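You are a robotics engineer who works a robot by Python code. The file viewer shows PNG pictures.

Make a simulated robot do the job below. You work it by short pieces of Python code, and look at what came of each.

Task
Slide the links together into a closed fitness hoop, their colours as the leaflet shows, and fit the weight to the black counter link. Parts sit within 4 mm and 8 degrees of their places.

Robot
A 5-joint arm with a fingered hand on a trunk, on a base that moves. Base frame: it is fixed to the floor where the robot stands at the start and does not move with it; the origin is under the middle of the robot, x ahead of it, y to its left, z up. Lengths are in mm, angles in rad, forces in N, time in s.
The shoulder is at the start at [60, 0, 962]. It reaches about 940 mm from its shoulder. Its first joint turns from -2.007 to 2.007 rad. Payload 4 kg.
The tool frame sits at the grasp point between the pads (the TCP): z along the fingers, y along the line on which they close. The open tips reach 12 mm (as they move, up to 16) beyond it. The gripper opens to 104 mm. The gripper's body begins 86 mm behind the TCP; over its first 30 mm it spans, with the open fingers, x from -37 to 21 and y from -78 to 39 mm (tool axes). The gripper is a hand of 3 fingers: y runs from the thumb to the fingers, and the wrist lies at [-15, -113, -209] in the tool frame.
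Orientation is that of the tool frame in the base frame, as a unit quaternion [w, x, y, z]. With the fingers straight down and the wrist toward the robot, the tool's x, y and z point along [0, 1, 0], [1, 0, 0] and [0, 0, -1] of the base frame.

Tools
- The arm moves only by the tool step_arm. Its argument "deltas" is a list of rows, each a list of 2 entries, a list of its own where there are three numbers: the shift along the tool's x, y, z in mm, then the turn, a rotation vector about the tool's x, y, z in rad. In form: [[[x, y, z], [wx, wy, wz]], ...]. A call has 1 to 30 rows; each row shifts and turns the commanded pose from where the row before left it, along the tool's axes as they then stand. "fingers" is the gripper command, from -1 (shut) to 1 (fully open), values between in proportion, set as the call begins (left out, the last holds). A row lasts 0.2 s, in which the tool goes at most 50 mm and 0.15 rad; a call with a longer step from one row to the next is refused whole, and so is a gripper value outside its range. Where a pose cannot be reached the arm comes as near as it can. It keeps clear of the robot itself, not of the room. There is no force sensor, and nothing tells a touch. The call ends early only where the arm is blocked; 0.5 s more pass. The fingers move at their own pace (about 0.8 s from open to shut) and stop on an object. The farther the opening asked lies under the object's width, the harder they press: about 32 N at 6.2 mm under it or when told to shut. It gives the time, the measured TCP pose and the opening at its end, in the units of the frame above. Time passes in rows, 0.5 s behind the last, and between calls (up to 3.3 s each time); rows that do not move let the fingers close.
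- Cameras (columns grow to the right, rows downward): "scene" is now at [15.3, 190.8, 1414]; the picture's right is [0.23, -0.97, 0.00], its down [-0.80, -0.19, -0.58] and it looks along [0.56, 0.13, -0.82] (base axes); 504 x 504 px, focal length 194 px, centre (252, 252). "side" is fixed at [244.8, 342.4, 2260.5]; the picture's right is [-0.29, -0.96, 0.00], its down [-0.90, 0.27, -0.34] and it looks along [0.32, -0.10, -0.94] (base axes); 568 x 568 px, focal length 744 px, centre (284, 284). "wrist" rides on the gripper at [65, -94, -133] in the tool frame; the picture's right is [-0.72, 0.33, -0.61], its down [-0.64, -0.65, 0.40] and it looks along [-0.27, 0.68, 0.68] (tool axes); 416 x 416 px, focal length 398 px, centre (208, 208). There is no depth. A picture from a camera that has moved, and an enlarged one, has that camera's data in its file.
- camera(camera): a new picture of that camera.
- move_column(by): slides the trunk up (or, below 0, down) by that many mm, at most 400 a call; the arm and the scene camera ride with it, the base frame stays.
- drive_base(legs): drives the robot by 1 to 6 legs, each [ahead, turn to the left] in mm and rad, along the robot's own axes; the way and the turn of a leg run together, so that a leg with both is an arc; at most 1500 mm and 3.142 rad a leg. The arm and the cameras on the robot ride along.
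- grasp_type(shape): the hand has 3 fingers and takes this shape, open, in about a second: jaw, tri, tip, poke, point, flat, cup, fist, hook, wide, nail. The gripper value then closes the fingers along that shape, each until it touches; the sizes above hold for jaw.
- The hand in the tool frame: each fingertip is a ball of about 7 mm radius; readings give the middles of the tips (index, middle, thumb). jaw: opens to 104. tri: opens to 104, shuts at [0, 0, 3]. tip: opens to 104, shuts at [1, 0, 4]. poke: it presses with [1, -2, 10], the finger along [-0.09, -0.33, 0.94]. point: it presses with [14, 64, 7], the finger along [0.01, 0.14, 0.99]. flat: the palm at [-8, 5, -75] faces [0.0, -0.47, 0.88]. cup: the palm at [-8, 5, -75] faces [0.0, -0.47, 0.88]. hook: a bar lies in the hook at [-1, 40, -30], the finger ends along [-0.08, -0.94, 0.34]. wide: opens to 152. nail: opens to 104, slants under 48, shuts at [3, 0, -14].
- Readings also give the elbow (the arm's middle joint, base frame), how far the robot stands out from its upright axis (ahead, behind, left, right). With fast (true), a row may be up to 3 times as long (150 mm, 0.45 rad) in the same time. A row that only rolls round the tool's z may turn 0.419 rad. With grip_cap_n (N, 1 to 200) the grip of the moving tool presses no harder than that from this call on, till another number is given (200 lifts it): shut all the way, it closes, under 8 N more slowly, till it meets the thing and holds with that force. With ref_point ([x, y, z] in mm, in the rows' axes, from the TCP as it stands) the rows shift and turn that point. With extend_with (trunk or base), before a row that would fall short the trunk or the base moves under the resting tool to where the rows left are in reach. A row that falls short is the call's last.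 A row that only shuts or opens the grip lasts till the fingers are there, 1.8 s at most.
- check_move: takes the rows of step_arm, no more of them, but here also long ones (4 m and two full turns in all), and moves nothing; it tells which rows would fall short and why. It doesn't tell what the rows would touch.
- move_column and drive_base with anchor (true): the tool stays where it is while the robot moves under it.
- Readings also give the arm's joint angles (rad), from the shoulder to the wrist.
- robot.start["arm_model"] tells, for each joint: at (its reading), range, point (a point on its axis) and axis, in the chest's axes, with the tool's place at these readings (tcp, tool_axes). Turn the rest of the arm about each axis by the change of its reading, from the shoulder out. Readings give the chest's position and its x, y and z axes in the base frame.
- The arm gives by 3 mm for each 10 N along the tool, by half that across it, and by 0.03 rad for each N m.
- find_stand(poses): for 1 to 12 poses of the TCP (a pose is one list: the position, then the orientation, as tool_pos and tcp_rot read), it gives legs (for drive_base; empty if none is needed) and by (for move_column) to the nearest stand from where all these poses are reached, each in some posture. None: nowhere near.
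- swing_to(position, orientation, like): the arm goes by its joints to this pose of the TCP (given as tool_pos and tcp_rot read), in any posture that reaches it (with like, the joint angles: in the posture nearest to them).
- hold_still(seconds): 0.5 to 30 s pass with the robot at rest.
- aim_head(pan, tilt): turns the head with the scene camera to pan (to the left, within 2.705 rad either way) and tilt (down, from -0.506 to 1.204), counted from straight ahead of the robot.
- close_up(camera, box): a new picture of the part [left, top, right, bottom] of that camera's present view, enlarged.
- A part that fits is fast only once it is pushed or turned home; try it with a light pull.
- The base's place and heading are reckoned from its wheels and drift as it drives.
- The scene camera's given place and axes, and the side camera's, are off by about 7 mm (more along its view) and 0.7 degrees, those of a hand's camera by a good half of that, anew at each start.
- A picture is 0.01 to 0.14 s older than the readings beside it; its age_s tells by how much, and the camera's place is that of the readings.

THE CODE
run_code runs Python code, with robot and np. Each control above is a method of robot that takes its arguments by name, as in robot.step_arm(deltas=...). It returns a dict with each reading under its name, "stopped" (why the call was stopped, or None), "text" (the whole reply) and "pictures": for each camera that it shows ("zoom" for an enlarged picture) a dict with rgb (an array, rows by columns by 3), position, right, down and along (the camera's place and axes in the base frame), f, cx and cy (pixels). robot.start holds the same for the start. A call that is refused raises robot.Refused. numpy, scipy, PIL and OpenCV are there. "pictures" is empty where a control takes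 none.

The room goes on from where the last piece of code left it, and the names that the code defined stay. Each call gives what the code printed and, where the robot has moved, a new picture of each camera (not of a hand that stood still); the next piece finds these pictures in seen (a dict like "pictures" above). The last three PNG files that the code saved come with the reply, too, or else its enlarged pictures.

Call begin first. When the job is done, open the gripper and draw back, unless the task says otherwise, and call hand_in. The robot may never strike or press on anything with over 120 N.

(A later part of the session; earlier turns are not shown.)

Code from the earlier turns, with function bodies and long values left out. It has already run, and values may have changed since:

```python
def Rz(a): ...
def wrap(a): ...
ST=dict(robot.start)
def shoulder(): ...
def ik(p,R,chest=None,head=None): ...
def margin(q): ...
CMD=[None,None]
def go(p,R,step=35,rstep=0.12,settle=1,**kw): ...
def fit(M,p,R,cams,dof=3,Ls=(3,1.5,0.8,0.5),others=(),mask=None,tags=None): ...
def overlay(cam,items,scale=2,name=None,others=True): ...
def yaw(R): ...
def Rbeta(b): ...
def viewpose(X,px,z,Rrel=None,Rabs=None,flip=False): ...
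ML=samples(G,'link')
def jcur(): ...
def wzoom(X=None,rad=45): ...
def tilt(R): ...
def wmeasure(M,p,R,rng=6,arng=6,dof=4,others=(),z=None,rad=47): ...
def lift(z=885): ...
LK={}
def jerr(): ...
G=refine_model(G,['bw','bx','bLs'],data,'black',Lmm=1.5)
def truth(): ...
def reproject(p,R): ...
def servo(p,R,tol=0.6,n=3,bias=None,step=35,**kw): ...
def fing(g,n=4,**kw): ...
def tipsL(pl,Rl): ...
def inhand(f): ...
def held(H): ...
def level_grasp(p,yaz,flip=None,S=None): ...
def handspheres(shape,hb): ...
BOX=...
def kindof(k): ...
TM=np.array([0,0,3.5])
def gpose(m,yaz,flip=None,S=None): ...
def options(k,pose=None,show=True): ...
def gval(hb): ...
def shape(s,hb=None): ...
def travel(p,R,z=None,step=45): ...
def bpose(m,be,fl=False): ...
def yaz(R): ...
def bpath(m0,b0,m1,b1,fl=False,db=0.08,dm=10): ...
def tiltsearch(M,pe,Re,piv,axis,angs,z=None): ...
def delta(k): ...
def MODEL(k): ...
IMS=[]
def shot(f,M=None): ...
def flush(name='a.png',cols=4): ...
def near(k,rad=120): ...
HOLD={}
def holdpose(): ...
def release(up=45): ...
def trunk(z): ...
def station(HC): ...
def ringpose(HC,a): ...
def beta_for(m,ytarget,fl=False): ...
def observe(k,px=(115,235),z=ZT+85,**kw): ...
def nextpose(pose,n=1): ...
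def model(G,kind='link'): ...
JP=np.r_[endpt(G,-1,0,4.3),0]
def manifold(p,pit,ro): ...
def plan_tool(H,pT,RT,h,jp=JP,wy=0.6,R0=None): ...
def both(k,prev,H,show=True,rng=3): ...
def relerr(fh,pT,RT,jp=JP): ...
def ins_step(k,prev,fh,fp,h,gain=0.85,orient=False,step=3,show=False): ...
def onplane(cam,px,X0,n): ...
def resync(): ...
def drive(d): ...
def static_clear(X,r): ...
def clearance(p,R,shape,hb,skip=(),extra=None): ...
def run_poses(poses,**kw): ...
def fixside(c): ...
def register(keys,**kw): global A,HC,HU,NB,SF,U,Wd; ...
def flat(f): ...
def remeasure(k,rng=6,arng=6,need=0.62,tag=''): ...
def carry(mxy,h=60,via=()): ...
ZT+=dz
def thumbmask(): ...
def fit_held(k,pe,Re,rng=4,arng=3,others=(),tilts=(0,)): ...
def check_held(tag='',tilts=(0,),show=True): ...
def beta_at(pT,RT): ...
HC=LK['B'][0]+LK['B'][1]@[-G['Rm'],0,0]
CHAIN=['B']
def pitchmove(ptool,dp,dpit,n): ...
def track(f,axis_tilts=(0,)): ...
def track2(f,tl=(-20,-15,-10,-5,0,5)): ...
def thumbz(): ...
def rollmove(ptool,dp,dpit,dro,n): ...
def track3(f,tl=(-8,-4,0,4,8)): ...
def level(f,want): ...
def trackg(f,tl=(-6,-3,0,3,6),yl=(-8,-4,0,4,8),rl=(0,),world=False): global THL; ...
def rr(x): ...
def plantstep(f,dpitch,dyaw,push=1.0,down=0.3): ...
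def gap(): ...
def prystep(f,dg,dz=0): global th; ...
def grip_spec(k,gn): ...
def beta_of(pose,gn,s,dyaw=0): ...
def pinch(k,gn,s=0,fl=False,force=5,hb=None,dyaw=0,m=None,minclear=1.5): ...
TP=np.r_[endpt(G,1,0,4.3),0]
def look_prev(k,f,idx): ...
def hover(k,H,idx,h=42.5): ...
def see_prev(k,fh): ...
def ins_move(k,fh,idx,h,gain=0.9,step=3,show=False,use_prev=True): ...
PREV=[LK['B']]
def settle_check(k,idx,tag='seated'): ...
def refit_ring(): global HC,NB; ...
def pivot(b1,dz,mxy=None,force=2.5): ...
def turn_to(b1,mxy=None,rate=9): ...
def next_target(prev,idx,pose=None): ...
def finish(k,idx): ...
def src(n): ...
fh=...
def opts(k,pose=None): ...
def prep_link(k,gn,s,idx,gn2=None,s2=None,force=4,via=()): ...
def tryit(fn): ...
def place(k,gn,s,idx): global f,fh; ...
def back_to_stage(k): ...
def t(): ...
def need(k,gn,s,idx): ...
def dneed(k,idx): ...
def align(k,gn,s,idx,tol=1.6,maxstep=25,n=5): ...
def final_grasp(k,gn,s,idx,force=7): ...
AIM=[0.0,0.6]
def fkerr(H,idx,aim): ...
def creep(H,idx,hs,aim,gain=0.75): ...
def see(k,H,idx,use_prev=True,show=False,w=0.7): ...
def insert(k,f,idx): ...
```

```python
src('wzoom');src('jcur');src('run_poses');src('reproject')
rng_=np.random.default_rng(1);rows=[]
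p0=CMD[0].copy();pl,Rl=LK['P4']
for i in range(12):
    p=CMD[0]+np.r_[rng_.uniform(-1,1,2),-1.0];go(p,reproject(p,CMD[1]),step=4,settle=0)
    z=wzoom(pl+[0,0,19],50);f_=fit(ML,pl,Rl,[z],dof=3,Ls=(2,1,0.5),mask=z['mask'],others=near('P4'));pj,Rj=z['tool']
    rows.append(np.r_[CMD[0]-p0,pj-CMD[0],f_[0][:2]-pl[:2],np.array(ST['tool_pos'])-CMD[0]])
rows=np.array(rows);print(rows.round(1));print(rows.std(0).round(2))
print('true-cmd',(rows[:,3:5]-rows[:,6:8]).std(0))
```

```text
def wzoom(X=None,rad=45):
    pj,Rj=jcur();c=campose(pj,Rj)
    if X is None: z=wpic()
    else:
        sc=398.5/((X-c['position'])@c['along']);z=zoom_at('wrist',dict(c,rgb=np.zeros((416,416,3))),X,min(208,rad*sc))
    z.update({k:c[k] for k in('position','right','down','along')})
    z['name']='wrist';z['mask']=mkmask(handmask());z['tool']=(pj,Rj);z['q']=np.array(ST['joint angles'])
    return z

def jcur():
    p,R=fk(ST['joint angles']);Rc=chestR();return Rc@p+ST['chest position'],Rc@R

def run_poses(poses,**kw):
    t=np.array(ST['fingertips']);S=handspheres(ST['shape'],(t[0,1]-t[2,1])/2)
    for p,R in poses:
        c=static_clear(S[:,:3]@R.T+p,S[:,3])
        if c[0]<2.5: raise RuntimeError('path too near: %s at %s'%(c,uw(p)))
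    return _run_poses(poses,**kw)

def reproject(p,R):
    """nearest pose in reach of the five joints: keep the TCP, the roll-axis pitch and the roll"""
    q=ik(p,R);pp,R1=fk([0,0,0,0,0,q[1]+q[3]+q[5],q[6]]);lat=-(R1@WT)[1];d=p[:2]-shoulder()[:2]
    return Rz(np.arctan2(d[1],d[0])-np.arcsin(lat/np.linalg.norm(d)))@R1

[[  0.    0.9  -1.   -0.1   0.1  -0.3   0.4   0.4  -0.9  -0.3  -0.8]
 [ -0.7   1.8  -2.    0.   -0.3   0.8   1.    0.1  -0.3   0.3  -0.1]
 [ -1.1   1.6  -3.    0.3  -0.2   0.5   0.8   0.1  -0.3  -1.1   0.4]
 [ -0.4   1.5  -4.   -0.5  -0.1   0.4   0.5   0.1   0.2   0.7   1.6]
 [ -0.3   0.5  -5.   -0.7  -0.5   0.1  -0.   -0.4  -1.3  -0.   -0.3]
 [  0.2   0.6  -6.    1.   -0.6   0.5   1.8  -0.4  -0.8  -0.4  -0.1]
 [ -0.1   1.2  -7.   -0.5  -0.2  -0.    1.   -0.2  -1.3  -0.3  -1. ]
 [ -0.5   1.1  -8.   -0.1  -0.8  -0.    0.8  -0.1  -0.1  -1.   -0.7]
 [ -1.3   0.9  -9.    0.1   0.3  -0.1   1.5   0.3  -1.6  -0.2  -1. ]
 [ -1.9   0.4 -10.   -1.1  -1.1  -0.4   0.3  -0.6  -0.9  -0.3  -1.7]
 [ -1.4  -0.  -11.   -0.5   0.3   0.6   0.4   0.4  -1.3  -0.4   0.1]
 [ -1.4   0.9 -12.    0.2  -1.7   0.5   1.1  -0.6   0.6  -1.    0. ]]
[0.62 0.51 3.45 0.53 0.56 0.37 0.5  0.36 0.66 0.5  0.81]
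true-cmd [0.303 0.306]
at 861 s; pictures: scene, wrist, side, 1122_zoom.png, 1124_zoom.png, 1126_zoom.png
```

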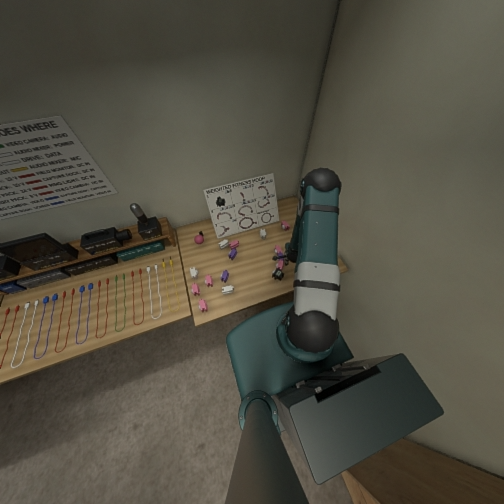

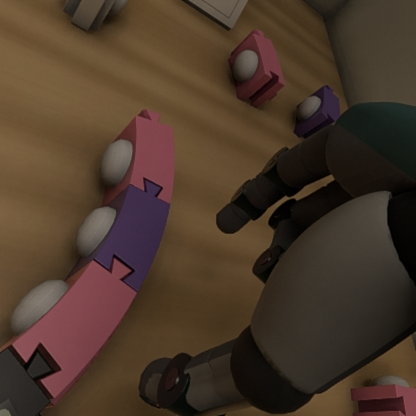

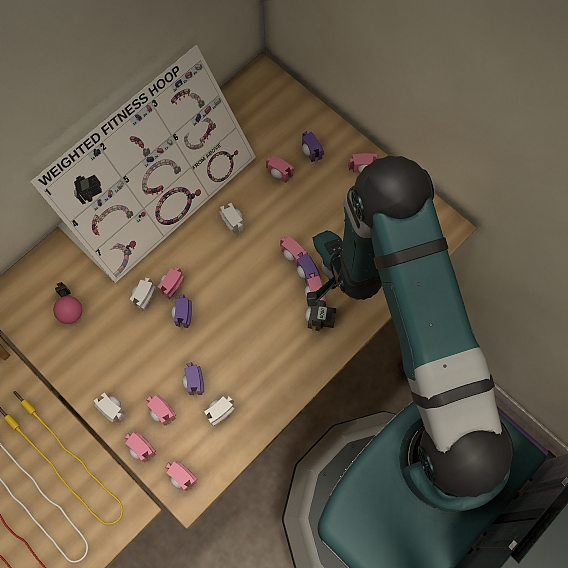

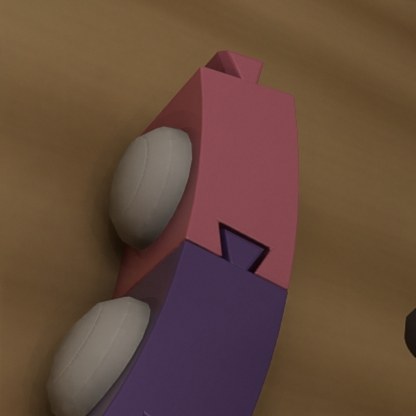

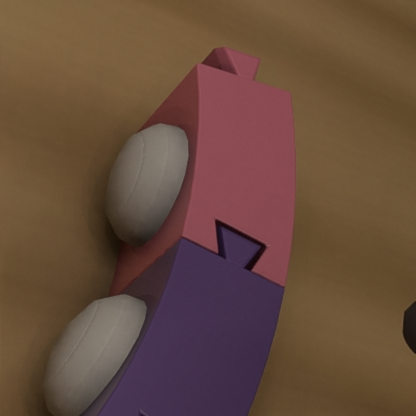

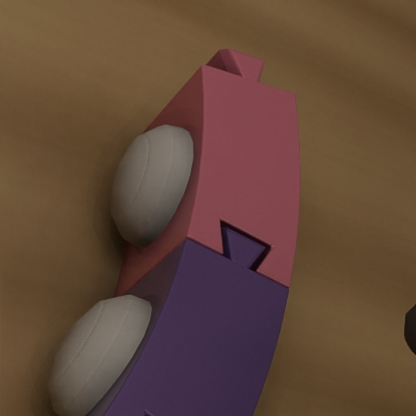

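```python
def nudge(d):
    p=CMD[0]+d;go(p,reproject(p,CMD[1]),step=4,settle=0)
def look_prev(k,f,idx):
    prev=CHAIN[-1];H=inhand(f);h=HOLD['z']+52
    go(CMD[0]+[0,0,10],CMD[1],step=5,settle=0);go(CMD[0]+[0,0,44],CMD[1],step=15,settle=0);LK.pop(k)
    pv,Rv=viewpose(LK[prev][0]+[0,0,19],(100,165),ZT+h+3.5,Rbeta(HOLD['be']));assert clearance(pv,Rv,'tip',35)[0]>5,clearance(pv,Rv,'tip',35)
    go(pv,Rv,step=30)
    fh=fit_held(k,*held(H));H=inhand(fh);pp,Rp=LK[prev];Ps=[];Ys=[]
    for i in range(3):
        if i: nudge([0,0,-1])
        oth=[(MODEL(j),*LK[j]) for j in CHAIN[-2:-1]]+[(MODEL(k),*held(H))]
        fp=wmeasure(MODEL(prev),pp,Rp,dof=4,others=oth,rad=52);Ps.append(fp[0]);Ys.append(wrap(yaw(fp[1])-yaw(Rp)))
        assert fp[2]['inl']>0.7 and fh[2]['inl']>0.7,(fp[2],fh[2])
    IMS.append(overlay(fp[3],[(MODEL(prev),*fp[:2]),(MODEL(k),*held(H))],1));P=np.mean(Ps,0)
    print('  prev',(Rp.T@(P-pp)).round(1),round(np.degrees(np.mean(Ys)),1),'sd',np.std(Ps,0).round(1),fp[2],'held',tilt(fh[1]).round(1),fh[2]['inl'])
    LK[prev]=(P,Rz(yaw(Rp)+np.mean(Ys)));return H
def insert(k,f,idx):
    H=look_prev(k,f,idx);pT,RT=next_target(CHAIN[-1],idx);p,R,oe=plan_tool(H,pT,RT,54,wy=0.35);go(p,R,step=25,settle=0)
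    b=jcur()[0]-CMD[0];p,R,oe=plan_tool(H,pT,RT,45,wy=0.35);go(p-b,reproject(p-b,R),step=6,settle=0);PREV[0]=LK[CHAIN[-1]];print('  planned',oe.round(1))
    return enter(k,H,idx,RT)
def enter(k,H,idx,RT,aim=None):
    global fh
    for attempt in range(3):
        S=[]
        for h in (43.5,42.5,41.5,41):
            PREV[0]=LK[CHAIN[-1]];fh,H,e,er,sl=see(k,H,idx);S.append(CMD[0]-RT@e)
            if aim is None: aim=np.array([AIM[0],AIM[1]+0.1*abs(er[2])])
            C=np.mean(S[-3:],0);nudge(C+RT@[aim[0],aim[1],h]-CMD[0])
        er0=er;nudge([0,0,-5.5]);PREV[0]=LK[CHAIN[-1]];fh,H,e,er,sl=see(k,H,idx,show=True)
        if sl[2]<1.2 and e[2]<37.2 and abs(er[:2]-er0[:2]).max()<2.2: break
        print('  caught, up again');nudge([0,0,9]);fh,H,e,er,sl=see(k,H,idx)
        if abs(er[:2]).max()>3: raise RuntimeError('caught and leaning')
        aim=aim+[0,0.4]
    else: raise RuntimeError('caught')
    hend=0.3 if HOLD['gn']=='side' else 38-(HOLD['z']-7.5)+1.5;hc=35.5
    for h in [31,24]+([16,8] if hend<5 else [])+[hend]:
        nudge(np.r_[(RT@[0,-0.4,0])[:2]*(h==31),h-hc]);hc=h;fh,H,e,er,sl=see(k,H,idx,use_prev=h>30,show=h==hend)
        if e[2]>h+2.6 or abs(er[:2]).max()>4.5: raise RuntimeError('stuck on the way')
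    return fh
print([(j,round(delta(j))) for j in LK if j not in CHAIN and j!='WT'])
print(opts('W1'))
```

```text
[('P1', 9), ('P2', 1), ('P3', 125), ('P5', 176), ('P6', 48), ('P8', 59), ('P9', 53), ('P10', 50), ('V1', 36), ('V3', 36), ('V4', 103), ('V5', -52), ('W1', -90), ('W2', 11), ('W3', -30), ('W4', -118)]
[('endO', 1, -7, 1.26, (23.5, 'table')), ('endI', 1, 3, 1.26, (23.5, 'table'))]
at 861 s; pictures: none, as the robot has not moved
```

```python
def tipsok(f,gn):
    tp=tipsL(*f[:2])[[0,2]];so=tp[np.argmin(tp[:,1])];ta=tp[np.argmax(tp[:,1])]
    lo,hi=(2.5,9.5) if gn=='endO' else (-15.5,-9.5)
    return lo<so[0]<hi and -8.5<ta[0]<2.5 and tp[:,2].min()>17
def turn_end(b1,step=0.22,rate=9):
    """pivot an end pinch in small steps as long as the tips stay well on the prong and the tail"""
    while abs(b1-HOLD['be'])>0.005:
        n=np.ceil(abs(b1-HOLD['be'])/step);db=(b1-HOLD['be'])/n
        pivot(HOLD['be']+db,abs(db)*rate,HC);f=check_held('turn',show=False);print('     beta',round(np.degrees(HOLD['be'])),'tips',tipsL(*f[:2])[[0,2]].round(1).tolist())
        if abs(tilt(f[1])).max()>=4: shot(f);raise RuntimeError('link leans')
        if not tipsok(f,HOLD['gn']): break
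    shot(f)
def fetch(k,gn,s,force=4,via=()):
    HOLD['F']=None;pinch(k,gn,s,force=force);f=check_held('picked',show=True);print('     tips',tipsL(*f[:2])[[0,2]].round(1).tolist())
    carry(HC,via=via);check_held('carried',show=False)
def t():
    fetch('W1','endO',1);turn_end(0.76);release();remeasure('W1');print(delta('W1'))
tryit(t)
```

```text
pinch endO W1 moved [-1.6 -1.1] 0.1 z 0.5 {'inl': 0.94, 'n': 369, 'mad': 0.076, 's': 0.84}
  held W1 endO 1 beta -7 width 58.5 58.2 clear (23.5, 'table')
  picked in hand [-0.  -0.6  0.1] 0.8 tilt [0.  0.8] {'inl': 0.88, 'n': 338, 'mad': 0.066} 58.2
     tips [[5.9, -32.1, 31.7], [-3.7, 40.3, 32.7]]
  carried in hand [ 0.  -0.4 -0.2] 0.8 tilt [-0.2  0.3] {'inl': 0.88, 'n': 337, 'mad': 0.089} 58.2
  turn in hand [ 0.7 -0.2  0.2] 0.7 tilt [-0.1  0.2] {'inl': 0.92, 'n': 281, 'mad': 0.071} 58.5
     beta 3 tips [[4.8, -31.7, 29.8], [-3.6, 40.2, 30.7]]
  turn in hand [ 1.2 -0.  -0.2] 3.3 tilt [ 0.1 -0.1] {'inl': 0.96, 'n': 268, 'mad': 0.05} 58.3
     beta 13 tips [[2.0, -31.7, 26.7], [-3.1, 40.4, 27.3]]
   W1 moved [-0.2  0.1] -0.0 z 0.3 {'inl': 0.93, 'n': 269, 'mad': 0.048, 's': 0.73}
-112.6920236084054
at 885 s; pictures: scene, wrist, side, a.png
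```

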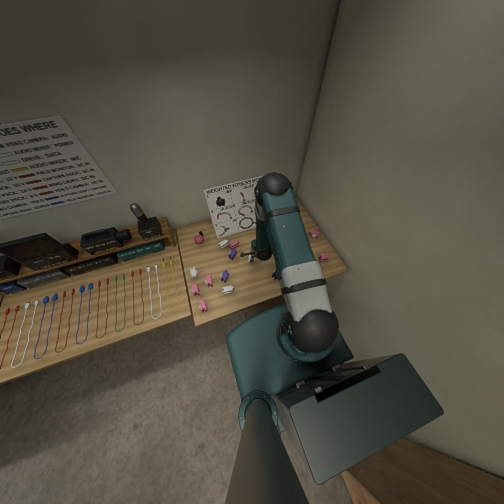

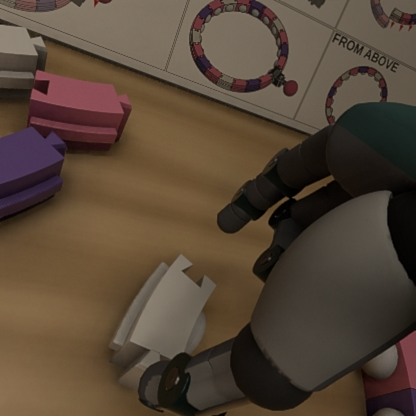

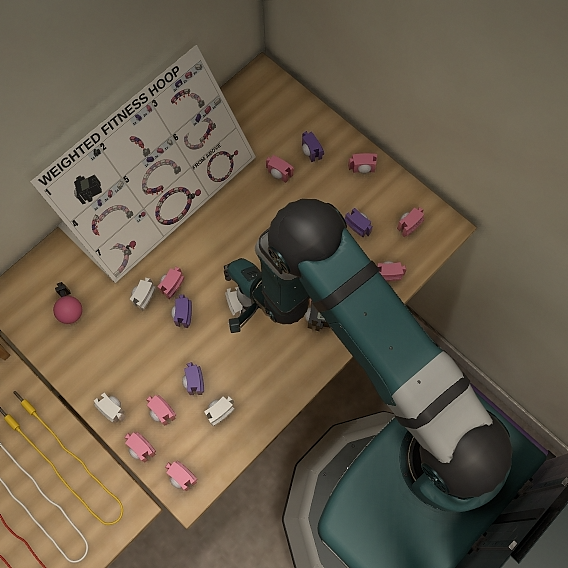

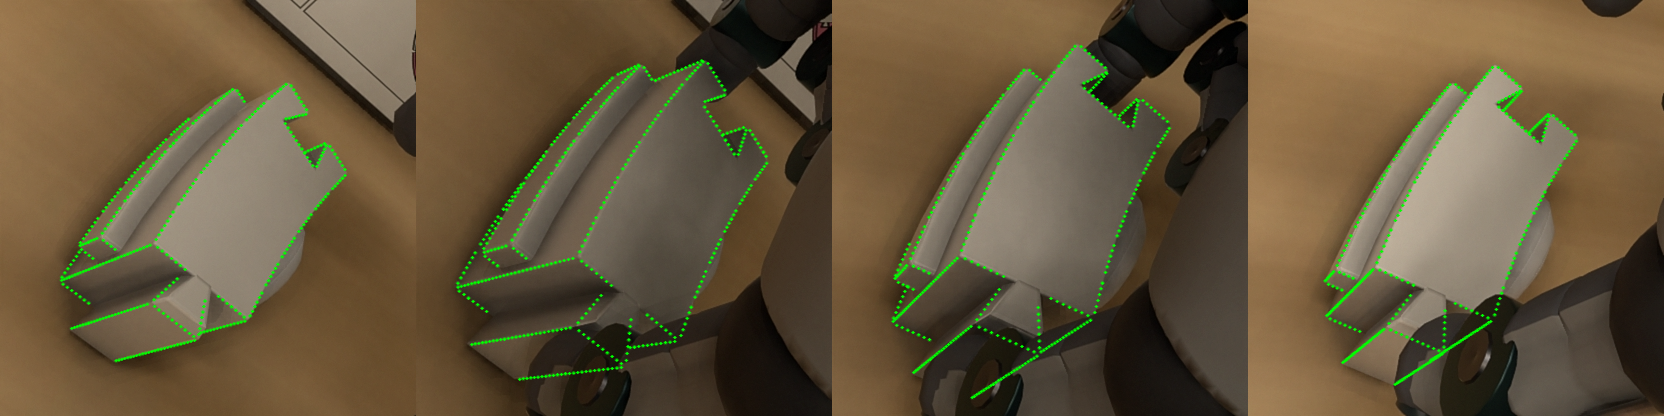

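```python
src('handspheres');print(BOX['L'] if 'L' in BOX else BOX);print(G);print(ST['fingertips'])
for s in (0,1):
  for d in np.arange(-66,67,6):
    dd=d+180*s;a=np.arctan2(*(HC-shoulder())[[1,0]])+np.radians(dd)-np.pi;pose=(HC,Rz(a));b=beta_of(pose,'side',s)
    if b>5 or abs(d)<36: continue
    m,aa,hb,_=grip_spec('P','side');g=gpose(pose[0]+pose[1]@m,yaw(pose[1])+aa+s*np.pi,False)
    S=handspheres('tip',26);X=(S[:,:3]@g[1].T+g[0]-pose[0])@pose[1]
    bx=np.array([-17,10.5,-27,33,0,38]);dist=np.linalg.norm(np.maximum(0,np.maximum(bx[::2]-X,X-bx[1::2])),axis=1)-S[:,3]
    print(s,dd,round(np.degrees(b)),round(margin(ik(g[0],g[1])),2),'table',(X[:,2]-S[:,3]).min().round(1),'link',np.sort(dist)[:4].round(1),clearance(g[0],g[1],'tip',33.5,skip=('W1',)))
```

```text
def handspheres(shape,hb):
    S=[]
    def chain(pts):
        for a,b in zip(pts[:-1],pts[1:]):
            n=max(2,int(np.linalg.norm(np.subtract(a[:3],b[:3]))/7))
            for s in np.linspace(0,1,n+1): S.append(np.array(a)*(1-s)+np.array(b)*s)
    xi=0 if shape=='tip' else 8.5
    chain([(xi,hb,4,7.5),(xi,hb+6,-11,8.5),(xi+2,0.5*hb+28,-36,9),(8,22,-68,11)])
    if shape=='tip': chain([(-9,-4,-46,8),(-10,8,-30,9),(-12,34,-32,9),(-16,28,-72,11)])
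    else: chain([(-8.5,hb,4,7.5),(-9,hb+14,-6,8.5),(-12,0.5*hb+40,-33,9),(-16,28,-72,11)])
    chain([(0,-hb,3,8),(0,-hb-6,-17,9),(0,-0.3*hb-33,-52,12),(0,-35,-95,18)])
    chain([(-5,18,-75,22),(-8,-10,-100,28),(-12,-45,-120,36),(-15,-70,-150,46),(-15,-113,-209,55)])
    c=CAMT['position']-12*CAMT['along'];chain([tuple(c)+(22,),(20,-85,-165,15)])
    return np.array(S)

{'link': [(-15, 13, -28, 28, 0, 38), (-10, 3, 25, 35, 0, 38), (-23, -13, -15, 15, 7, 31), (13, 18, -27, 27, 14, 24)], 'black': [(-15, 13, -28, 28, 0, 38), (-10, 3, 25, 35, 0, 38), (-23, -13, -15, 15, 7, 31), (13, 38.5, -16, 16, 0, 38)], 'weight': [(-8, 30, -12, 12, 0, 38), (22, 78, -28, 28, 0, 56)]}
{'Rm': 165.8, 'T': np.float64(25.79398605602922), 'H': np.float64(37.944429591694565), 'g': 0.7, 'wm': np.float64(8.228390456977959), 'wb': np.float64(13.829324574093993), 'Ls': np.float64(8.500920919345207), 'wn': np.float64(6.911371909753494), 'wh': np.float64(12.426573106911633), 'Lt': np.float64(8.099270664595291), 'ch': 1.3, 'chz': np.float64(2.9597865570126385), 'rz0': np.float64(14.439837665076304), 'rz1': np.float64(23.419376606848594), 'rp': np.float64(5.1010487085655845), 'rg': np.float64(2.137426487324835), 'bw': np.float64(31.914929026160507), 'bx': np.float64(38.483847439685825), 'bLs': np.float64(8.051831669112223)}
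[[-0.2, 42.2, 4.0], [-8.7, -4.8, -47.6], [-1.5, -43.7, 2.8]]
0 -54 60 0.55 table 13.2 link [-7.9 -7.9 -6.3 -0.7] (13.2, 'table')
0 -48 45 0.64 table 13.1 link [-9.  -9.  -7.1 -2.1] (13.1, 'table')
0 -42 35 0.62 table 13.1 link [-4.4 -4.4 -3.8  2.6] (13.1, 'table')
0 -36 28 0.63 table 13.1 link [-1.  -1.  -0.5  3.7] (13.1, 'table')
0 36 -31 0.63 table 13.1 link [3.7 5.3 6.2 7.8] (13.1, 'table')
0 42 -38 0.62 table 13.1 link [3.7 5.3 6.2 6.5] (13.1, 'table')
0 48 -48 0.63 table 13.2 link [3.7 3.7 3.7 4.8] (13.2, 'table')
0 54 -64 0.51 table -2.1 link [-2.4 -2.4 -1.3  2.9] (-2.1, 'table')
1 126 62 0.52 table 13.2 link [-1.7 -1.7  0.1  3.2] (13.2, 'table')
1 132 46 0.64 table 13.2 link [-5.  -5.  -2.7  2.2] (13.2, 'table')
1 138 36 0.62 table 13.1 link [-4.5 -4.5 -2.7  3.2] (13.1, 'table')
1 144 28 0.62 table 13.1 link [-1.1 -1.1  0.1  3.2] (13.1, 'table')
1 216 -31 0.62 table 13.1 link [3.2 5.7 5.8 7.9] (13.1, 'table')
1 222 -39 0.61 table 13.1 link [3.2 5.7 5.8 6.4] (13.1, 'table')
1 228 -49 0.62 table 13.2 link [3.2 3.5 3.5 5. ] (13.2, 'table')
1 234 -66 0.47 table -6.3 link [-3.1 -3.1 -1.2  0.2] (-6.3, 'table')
at 885 s; pictures: none, as the robot has not moved
```

```python
def pick_class(d,dirn):
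    x=(d+36)%180-36;s=int(round((d-x)/180))%2   # x in [-36,144)
    if dirn<0:
        if -30<x<=47: return 'side',s,-34-x
        if x<=-30: x+=180;s^=1
        return ('endI' if x>105 else 'endO'),s,43-x
    if -36<=x<44: return 'side',s,48-x
    return ('endI' if x>95 else 'endO'),s,148-x
def do_turn(k,D):
    gn,s=HOLD['gn'],HOLD['s'];pl,Rl=LK[k];ya=yaw(Rl)-HOLD['rel'][1];m=CMD[0]+CMD[1]@TM
    g0=gpose(m,ya,False);g1=gpose(m,ya+np.radians(D),False)
    b1=HOLD['be']+(g1[2]-g0[2]) if g1 is not None else -np.sign(D)*0.86
    b1=np.clip(b1,-0.88,0.5 if gn=='side' else 0.7);print('   turn',gn,s,'beta',round(np.degrees(HOLD['be'])),'->',round(np.degrees(b1)))
    if gn=='side': turn_to(b1,HC)
    else: turn_end(b1)
def rotate(k,idx,holding=False,tol=1.5,n=9):
    for i in range(n):
        D=-dneed(k,idx);print(' rotate',k,'delta',round(delta(k),1),'to go',round(D,1))
        if holding:
            holding=False;x=(delta(k)+36)%180-36
            if HOLD['gn']=='side': room=(48-x) if D>0 else (-34-x)
            else: x=x+180*(x<0);room=(148-x) if D>0 else (43-x)
            if abs(D)>tol and room*np.sign(D)>3: do_turn(k,np.sign(D)*min(abs(D),abs(room)))
            release();remeasure(k,tag='released');continue
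        if abs(D)<tol: return
        gn,s,room=pick_class(delta(k),np.sign(D));HOLD['F']=None;pinch(k,gn,s,force=2.5);HOLD['F']=2.5;check_held('',show=False)
        D=-dneed(k,idx);do_turn(k,np.sign(D)*min(abs(D),abs(room)));release();remeasure(k,tag='released')
        del IMS[:-6]
    raise RuntimeError('not turned yet')
k='W1'
tryit(lambda: rotate('W1',4,n=3))
```

```text
rotate W1 delta -112.7 to go -120.8
  pinch endO W1 moved [0.2 0.1] -0.1 z 0.3 {'inl': 0.93, 'n': 354, 'mad': 0.056, 's': 0.91}
  held W1 endO 1 beta 9 width 58.9 59.3 clear (23.8, 'table')
   in hand [ 0.2 -0.2  0.6] 0.3 tilt [-0.1 -0. ] {'inl': 0.95, 'n': 267, 'mad': 0.067} 59.3
   turn endO 1 beta 9 -> 31
  turn in hand [ 1.1  0.1 -0.5] 2.1 tilt [ 0.3 -0.1] {'inl': 0.96, 'n': 251, 'mad': 0.043} 58.8
     beta 20 tips [[4.4, -30.9, 28.4], [-4.3, 40.2, 29.3]]
  turn in hand [ 0.5 -0.4  0. ] 3.3 tilt [ 0.2 -0.1] {'inl': 0.96, 'n': 243, 'mad': 0.046} 58.2
     beta 31 tips [[2.5, -31.9, 26.3], [-3.1, 40.0, 26.0]]
  released W1 moved [-0.5 -0.3] -0.4 z 0.4 {'inl': 1.0, 'n': 150, 'mad': 0.027, 's': 0.56}
 rotate W1 delta -132.0 to go -101.5
  pinch endO W1 moved [0.4 0.2] -0.1 z 0.2 {'inl': 0.93, 'n': 355, 'mad': 0.056, 's': 0.88}
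  held W1 endO 1 beta 26 width 59.2 59.8 clear (24.0, 'table')
   in hand [ 0.1 -0.2  1. ] 0.5 tilt [ 0.3 -0.1] {'inl': 0.99, 'n': 233, 'mad': 0.047} 59.8
   turn endO 1 beta 26 -> 32
  turn in hand [ 0.4 -0.1 -0.7] 0.6 tilt [0.2 0.1] {'inl': 0.97, 'n': 253, 'mad': 0.044} 59.6
     beta 32 tips [[6.7, -32.5, 29.0], [-3.6, 40.5, 28.9]]
  released W1 moved [0.6 0.6] 0.6 z 0.5 {'inl': 0.99, 'n': 140, 'mad': 0.048, 's': 0.51}
 rotate W1 delta -135.5 to go -97.9
  pinch side W1 moved [ 1.6 -1. ] -0.5 z 0.9 {'inl': 0.88, 'n': 357, 'mad': 0.069, 's': 0.85}
  held W1 side 1 beta -42 width 37.8 39.6 clear (13.7, 'table')
   in hand [0.9 0.9 0.4] 0.4 tilt [-0.4  0.2] {'inl': 0.88, 'n': 274, 'mad': 0.051} 39.6
   turn side 1 beta -42 -> 26
  turn in hand [-0.6 -0.3 -0.2] 1.1 tilt [-0.   0.2] {'inl': 0.87, 'n': 222, 'mad': 0.091} 39.7
     tips [[23.1, -0.6, 18.9], [-28.7, 0.1, 19.2]]
  turn in hand [ 0.6 -0.4 -0.1] 1.0 tilt [-0.1 -0.1] {'inl': 0.93, 'n': 219, 'mad': 0.098} 40.1
     tips [[22.6, -0.7, 18.8], [-29.2, 0.8, 19.0]]
  turn in hand [-0.2  0.7 -0.1] 1.0 tilt [ 1.1 -0.1] {'inl': 0.93, 'n': 189, 'mad': 0.068} 39.9
     tips [[22.8, -1.5, 17.3], [-29.0, 0.9, 17.2]]
  released W1 moved [0.6 0.4] 0.6 z 1.9 {'inl': 0.96, 'n': 170, 'mad': 0.059, 's': 0.62}
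FAILED RuntimeError('not turned yet')
  File "code89", line 31, in <lambda>
    tryit(lambda: rotate('W1',4,n=3))
                  ~~~~~~^^^^^^^^^^^^
  File "code89", line 29, in rotate
    raise RuntimeError('not turned yet')
at 934 s; pictures: scene, wrist, side, a.png
```

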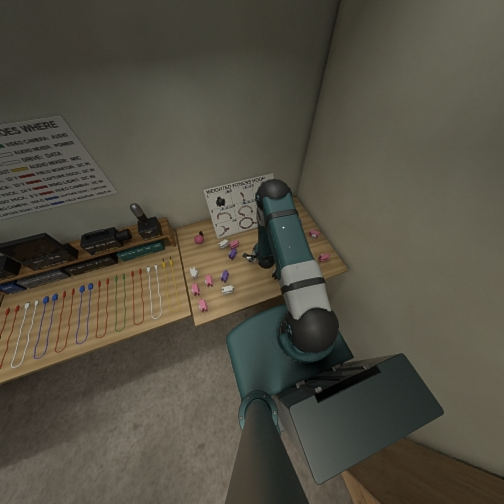

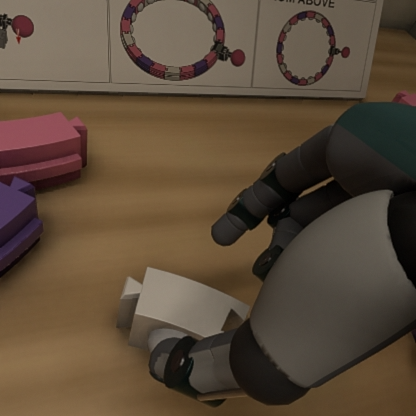

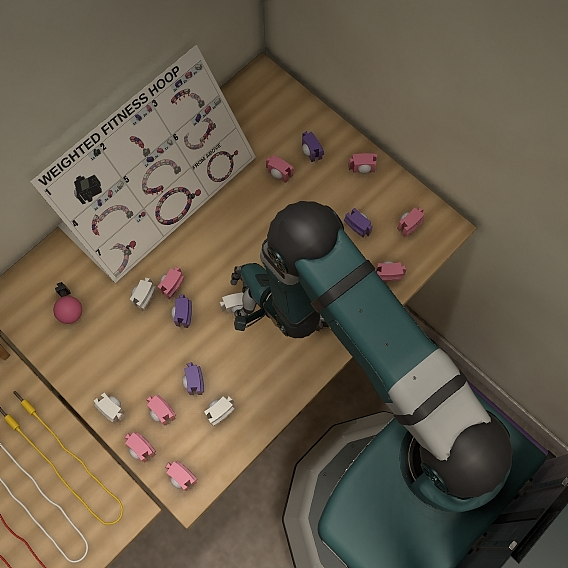

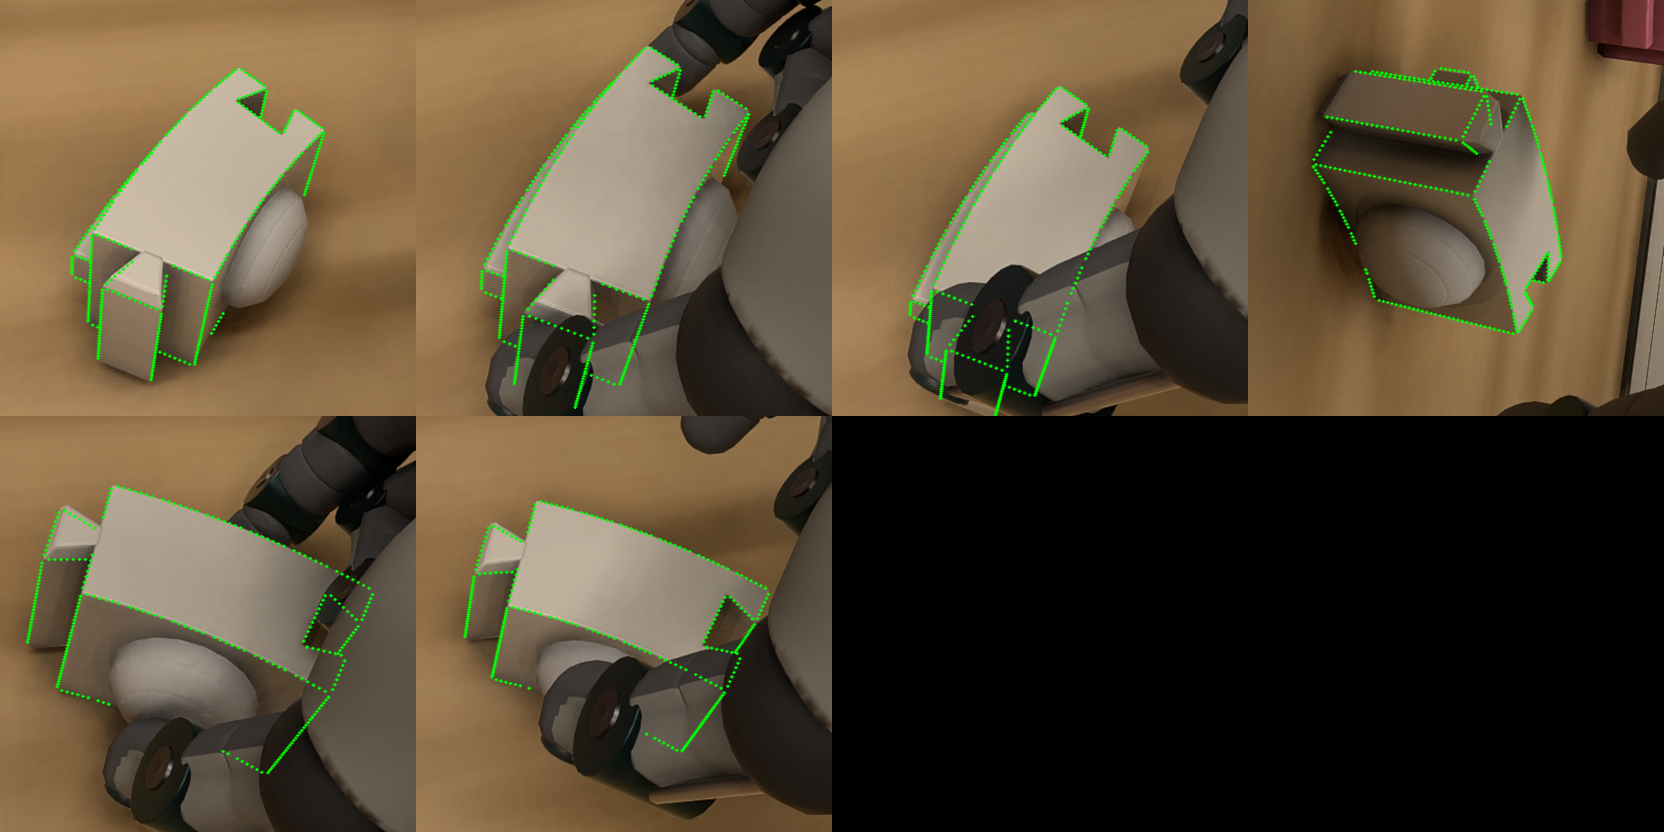

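```python
def pick_class(d,dirn):
    x=(d+36)%180-36;s=int(round((d-x)/180))%2   # x in [-36,144)
    if dirn<0:
        if -30<x<=49.5: return 'side',s,-34-x
        if x<=-30: x+=180;s^=1
        return ('endI' if x>105 else 'endO'),s,43-x
    if -36<=x<44: return 'side',s,48-x
    return ('endI' if x>95 else 'endO'),s,148-x
print(delta('W1'),opts('W1'),pick_class(delta('W1'),-1))
tryit(lambda: rotate('W1',4,n=1))
```

```text
149.57098283287723 [('side', 1, 22, 0.63, (14.9, 'table'))] ('endI', 0, np.float64(-106.57098283287723))
 rotate W1 delta 149.6 to go -23.1
  pinch endI W1 moved [-7.2 -1.7] 1.0 z 2.2 {'inl': 0.65, 'n': 392, 'mad': 0.087, 's': 0.65}
  held W1 endI 0 beta -61 width 44.5 41.8 clear (25.3, 'table')
FAILED AssertionError('bad width')
  File "code89", line 26, in rotate
    gn,s,room=pick_class(delta(k),np.sign(D));HOLD['F']=None;pinch(k,gn,s,force=2.5);HOLD['F']=2.5;check_held('',show=False)
                                                             ~~~~~^^^^^^^^^^^^^^^^^^
  File "code69", line 30, in pinch
    assert wr[0]<(wd+ST['grip_width'])/2<wr[1],'bad width'
           ^^^^^^^^^^^^^^^^^^^^^^^^^^^^^^^^^^^
at 946 s; pictures: scene, wrist, side, a.png
```

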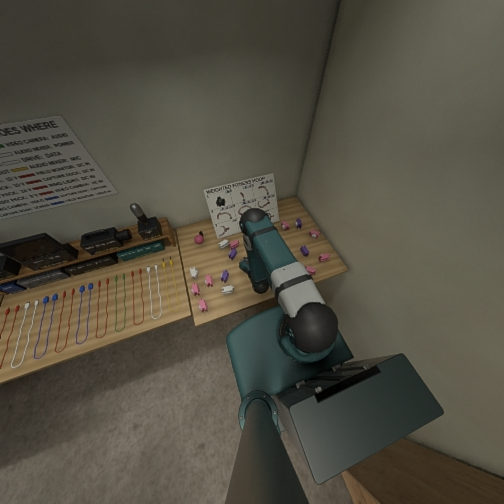

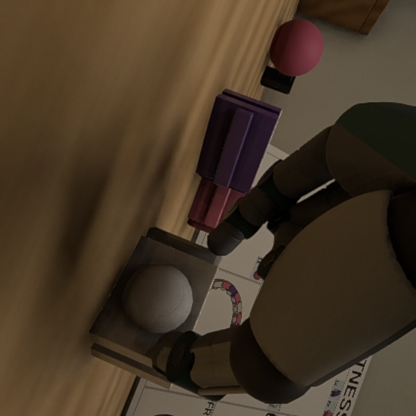

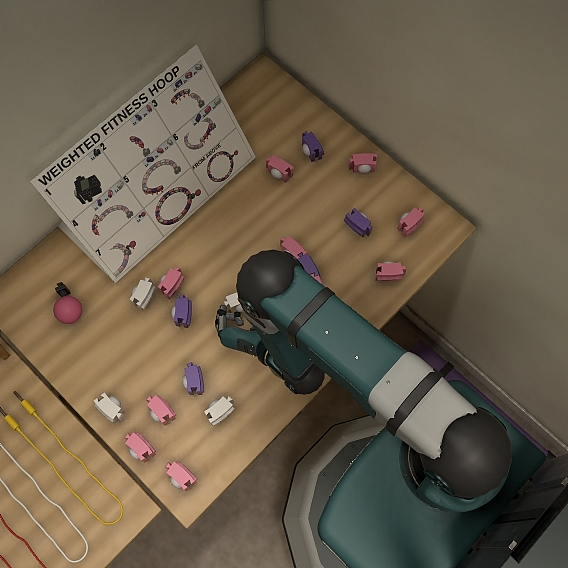

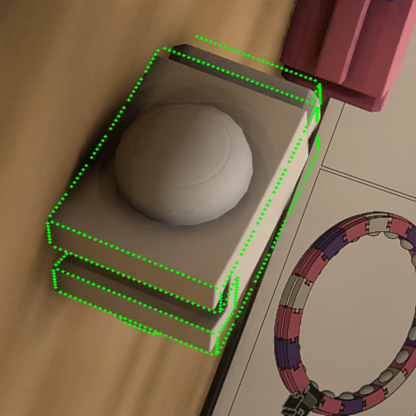

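```python
def t():
    fing(gval(44),n=6);go(CMD[0]+np.r_[-CMD[1][:2,2]*12,0],CMD[1],step=6,settle=0);go(CMD[0]+[0,0,55],CMD[1],step=15,settle=0)
    observe('W1',rng=10,arng=10);print(delta('W1'),opts('W1'))
tryit(t)
for d in range(130,152,3):
    a=np.arctan2(*(HC-shoulder())[[1,0]])+np.radians(d)-np.pi;print(d,[round(np.degrees(beta_of((HC,Rz(a)),gn,s))) for gn,s in (('endI',0),('side',1))])
```

```text
observe W1 moved [ 9.6 -6.3] 3.9 z -0.4 {'inl': 0.97, 'n': 278, 'mad': 0.088, 's': 0.79}
155.5069231989024 [('side', 1, 17, 0.64, (12.6, 'table'))]
130 [-27, 50]
133 [-30, 44]
136 [-34, 39]
139 [-38, 34]
142 [-42, 30]
145 [-48, 27]
148 [-54, 24]
151 [-63, 21]
at 954 s; pictures: scene, wrist, side, a.png
```

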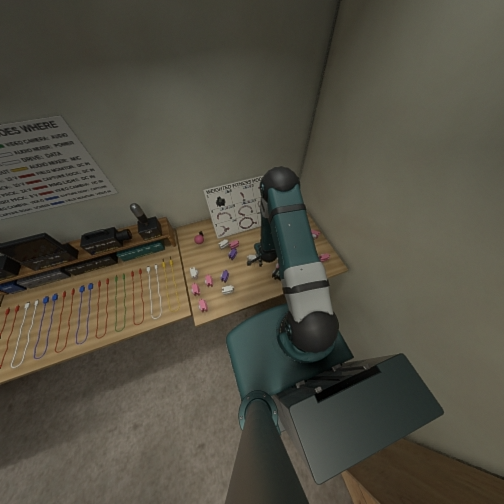

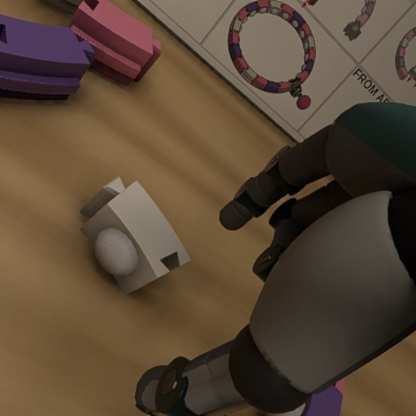

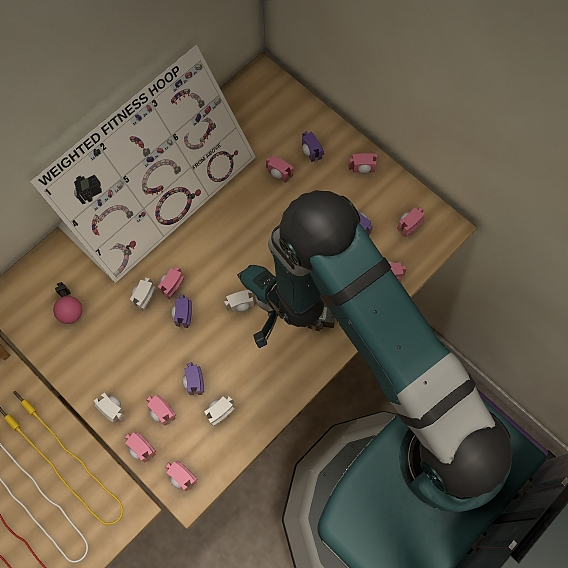

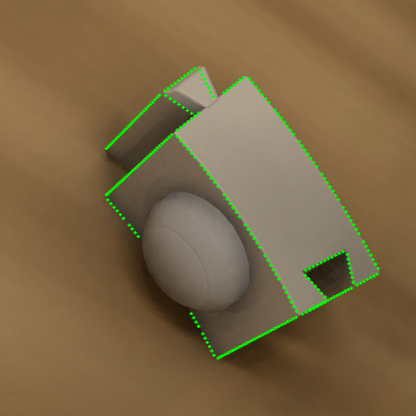

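```python
def pinch(k,gn,s=0,fl=False,force=5,hb=None,dyaw=0,m=None,minclear=1.5,dm=(0,0,0)):
    m0,a,hb0,wr=grip_spec(k,gn);hb=hb or hb0;m=(m0 if m is None else np.array(m,float))+dm;a=a+s*np.pi+dyaw
    def plan():
        pl,Rl=LK[k];return gpose(pl+Rl@m,yaw(Rl)+a,fl)
    p,R,be,_=plan();c=min(clearance(p+[0,0,dz],R,'tip',hb,skip=(k,)) for dz in (0,10,25,45))
    assert c[0]>=minclear and margin(ik(p,R))>0.03 and abs(be)<0.93,(c,ik(p,R),be)
    lift(ZT+75);shape('tip',hb);pl,Rl=LK[k]
    for bv in (np.clip(be,-0.35,0.35),be):
        pv,Rv=viewpose(pl+[0,0,19],(135,255),ZT+72,Rbeta(bv))
        if np.linalg.norm(pv[:2]-p[:2])<80 and margin(ik(pv,Rv))>0.03 and clearance(pv,Rv,'tip',hb)[0]>8: break
    else: pv,Rv=np.r_[p[:2],ZT+62],R
    travel(pv,Rv,z=ZT+85 if np.linalg.norm(pv[:2]-CMD[0][:2])>90 else ZT+75);go(pv,Rv,step=25)
    f=remeasure(k,tag='pinch '+gn,need=0.72);p,R,be,_=plan();assert abs(be)<0.95
    go(np.r_[p[:2],ZT+62],R,step=25);b1=CMD[0]-jcur()[0];p1=p+b1*0.5;go(p1,reproject(p1,R),step=12);b=(b1+CMD[0]-jcur()[0])/2
    e=p-jcur()[0]
    if abs(e).max()>1.0: nudge(np.clip(e*0.6,-3,3));b=CMD[0]-p
    fing(-1,n=8,grip_cap_n=force);pl,Rl=LK[k];tp=tipsL(pl,Rl);wd=np.linalg.norm(tp[0]-tp[2])-14.5
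    print('  held',k,gn,s,'beta',round(np.degrees(be)),'width',round(wd,1),ST['grip_width'],'clear',c,'e',e.round(1))
    pj,Rj=jcur();sh=(tp[0]+tp[2])/2-m;ax=Rl.T@Rj[:,1];pl=pl+Rl@(ax*(sh@ax))*[1,1,0]
    HOLD.update(k=k,gn=gn,s=s,be=be,fl=fl,b=b,hb=hb,m=m,rel=(Rz(-yaz(Rj))@(pl-(pj+Rj@TM)*[1,1,0]),wrap(yaw(Rl)-yaz(Rj))),z=m[2],F=force)
    assert wr[0]<(wd+ST['grip_width'])/2<wr[1],'bad width'
def pick_class(d,dirn):
    x=(d+39)%180-39;s=int(round((d-x)/180))%2   # x in [-39,141)
    if dirn<0:
        if -35.5<x<=49.5: return 'side',s,-41-x
        if x<=-35.5: x+=180;s^=1
        return ('endI' if x>105 else 'endO'),s,44-x
    if x<44: return 'side',s,48-x
    return ('endI' if x>95 else 'endO'),s,146-x
def turn_side(b1):
    b0=HOLD['be'];n=max(1,int(np.ceil(abs(b1-b0)/0.5)));tot=min(abs(b1-b0)*(3 if b1<0.35 else 0.5),max(0,HOLD['z']-17-0.8*n))
    for i in range(n):
        pivot(b0+(b1-b0)*(i+1)/n,tot/n,HC);f=check_held('turn',show=i==n-1);print('     beta',round(np.degrees(HOLD['be'])),'tips',tipsL(*f[:2])[[0,2]].round(1).tolist())
        if abs(tilt(f[1])).max()>=4: raise RuntimeError('link leans')
def do_turn(k,D):
    gn,s=HOLD['gn'],HOLD['s'];pl,Rl=LK[k];ya=yaw(Rl)-HOLD['rel'][1];m=CMD[0]+CMD[1]@TM
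    g0=gpose(m,ya,False);g1=gpose(m,ya+np.radians(D),False)
    b1=HOLD['be']+(g1[2]-g0[2]) if g1 is not None else -np.sign(D)*0.86
    b1=np.clip(b1,-0.88,0.62 if gn=='side' else 0.7);print('   turn',gn,s,'beta',round(np.degrees(HOLD['be'])),'->',round(np.degrees(b1)))
    if gn=='side': turn_side(b1)
    else: turn_end(b1)
def rotate(k,idx,holding=False,tol=1.5,n=9,goal=None):
    goal=goal or (lambda: -dneed(k,idx))
    for i in range(n+1):
        D=goal();print(' rotate',k,'delta',round(delta(k),1),'to go',round(D,1))
        if holding:
            holding=False;x=(delta(k)+45)%180-45
            if HOLD['gn']=='side': x=(delta(k)+90)%180-90;room=(48-x) if D>0 else (-41-x)
            else: x=delta(k)%180;room=(146-x) if D>0 else (44-x)
            if abs(D)>tol and room*np.sign(D)>3: do_turn(k,np.sign(D)*min(abs(D),abs(room)))
            release();remeasure(k,tag='released',need=0.55);continue
        if abs(D)<tol: return
        if i==n: break
        gn,s,room=pick_class(delta(k),np.sign(D));pinch(k,gn,s,force=2.5,dm=(0,0,1.2 if gn=='side' and D<0 else 0));check_held('',show=False)
        D=goal();do_turn(k,np.sign(D)*min(abs(D),abs(room)));release();remeasure(k,tag='released',need=0.55)
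        del IMS[:-6]
    raise RuntimeError('not turned yet')
tryit(lambda: rotate('W1',4,n=1))
```

```text
rotate W1 delta 155.5 to go -28.9
  pinch side W1 moved [-0.4 -0.6] 0.1 z -0.4 {'inl': 0.97, 'n': 271, 'mad': 0.078, 's': 0.83}
  held W1 side 1 beta 17 width 38.2 39.0 clear (13.8, 'table') e [ 1.4 -1.5  0.6]
   in hand [ 1.  -0.2  0.5] -0.2 tilt [-0.3 -0. ] {'inl': 0.88, 'n': 183, 'mad': 0.042} 39.0
   turn side 1 beta 17 -> 34
  turn in hand [ 0.1 -0.1 -0.6] 0.7 tilt [-0.1  0.1] {'inl': 0.93, 'n': 194, 'mad': 0.043} 39.0
     beta 34 tips [[23.0, 0.6, 21.6], [-29.7, 0.8, 22.5]]
  released W1 moved [0.7 1.2] 0.5 z -0.5 {'inl': 0.95, 'n': 145, 'mad': 0.044, 's': 0.5}
 rotate W1 delta 140.5 to go -13.9
FAILED RuntimeError('not turned yet')
  File "code92", line 58, in <lambda>
    tryit(lambda: rotate('W1',4,n=1))
                  ~~~~~~^^^^^^^^^^^^
  File "code92", line 57, in rotate
    raise RuntimeError('not turned yet')
at 967 s; pictures: scene, wrist, side, a.png
```

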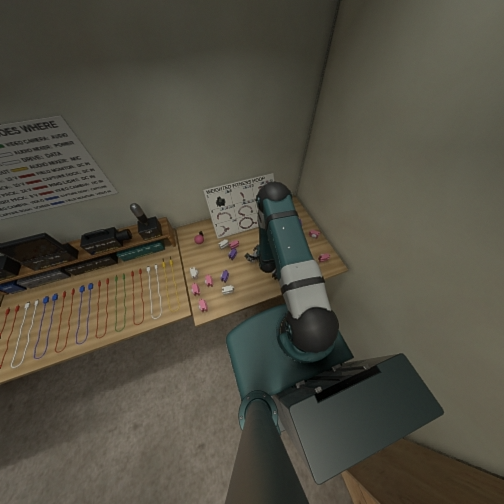

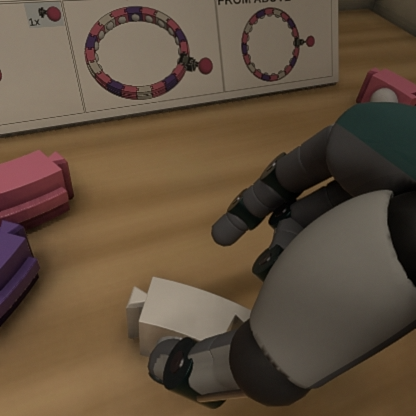

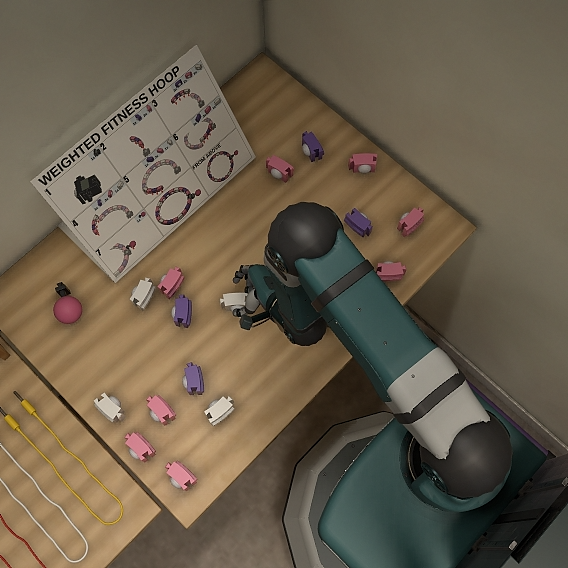

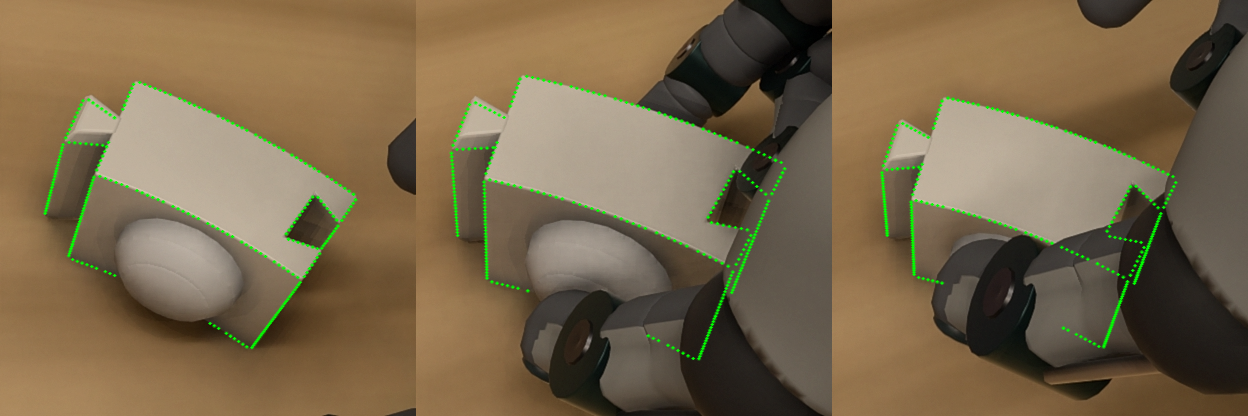

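```python
tryit(lambda: rotate('W1',4,n=1))
```

```text
rotate W1 delta 140.5 to go -13.9
  pinch endI W1 moved [ 0.1 -0.4] -0.2 z -0.5 {'inl': 0.89, 'n': 384, 'mad': 0.078, 's': 0.76}
  held W1 endI 0 beta -40 width 56.5 55.6 clear (23.1, 'table') e [ 0.4 -0.6  0. ]
   in hand [-0.5  0.6 -0.2] -0.3 tilt [-0.4 -0.3] {'inl': 0.92, 'n': 251, 'mad': 0.043} 55.6
   turn endI 0 beta -40 -> -24
  turn in hand [0.9 0.4 1.1] 0.3 tilt [-0.3 -0.4] {'inl': 0.89, 'n': 246, 'mad': 0.065} 55.5
     beta -32 tips [[-4.5, 39.1, 28.6], [-11.2, -30.5, 30.1]]
  turn in hand [-0.2 -0.1 -0.7] -0.7 tilt [-0.4 -0.2] {'inl': 0.9, 'n': 215, 'mad': 0.054} 55.4
     beta -24 tips [[-5.1, 39.2, 26.9], [-12.5, -30.4, 28.2]]
  released W1 moved [0.2 0.2] 0.2 z -0.2 {'inl': 0.86, 'n': 373, 'mad': 0.073, 's': 0.82}
 rotate W1 delta 126.2 to go 0.4
at 982 s; pictures: scene, wrist, side, a.png
```

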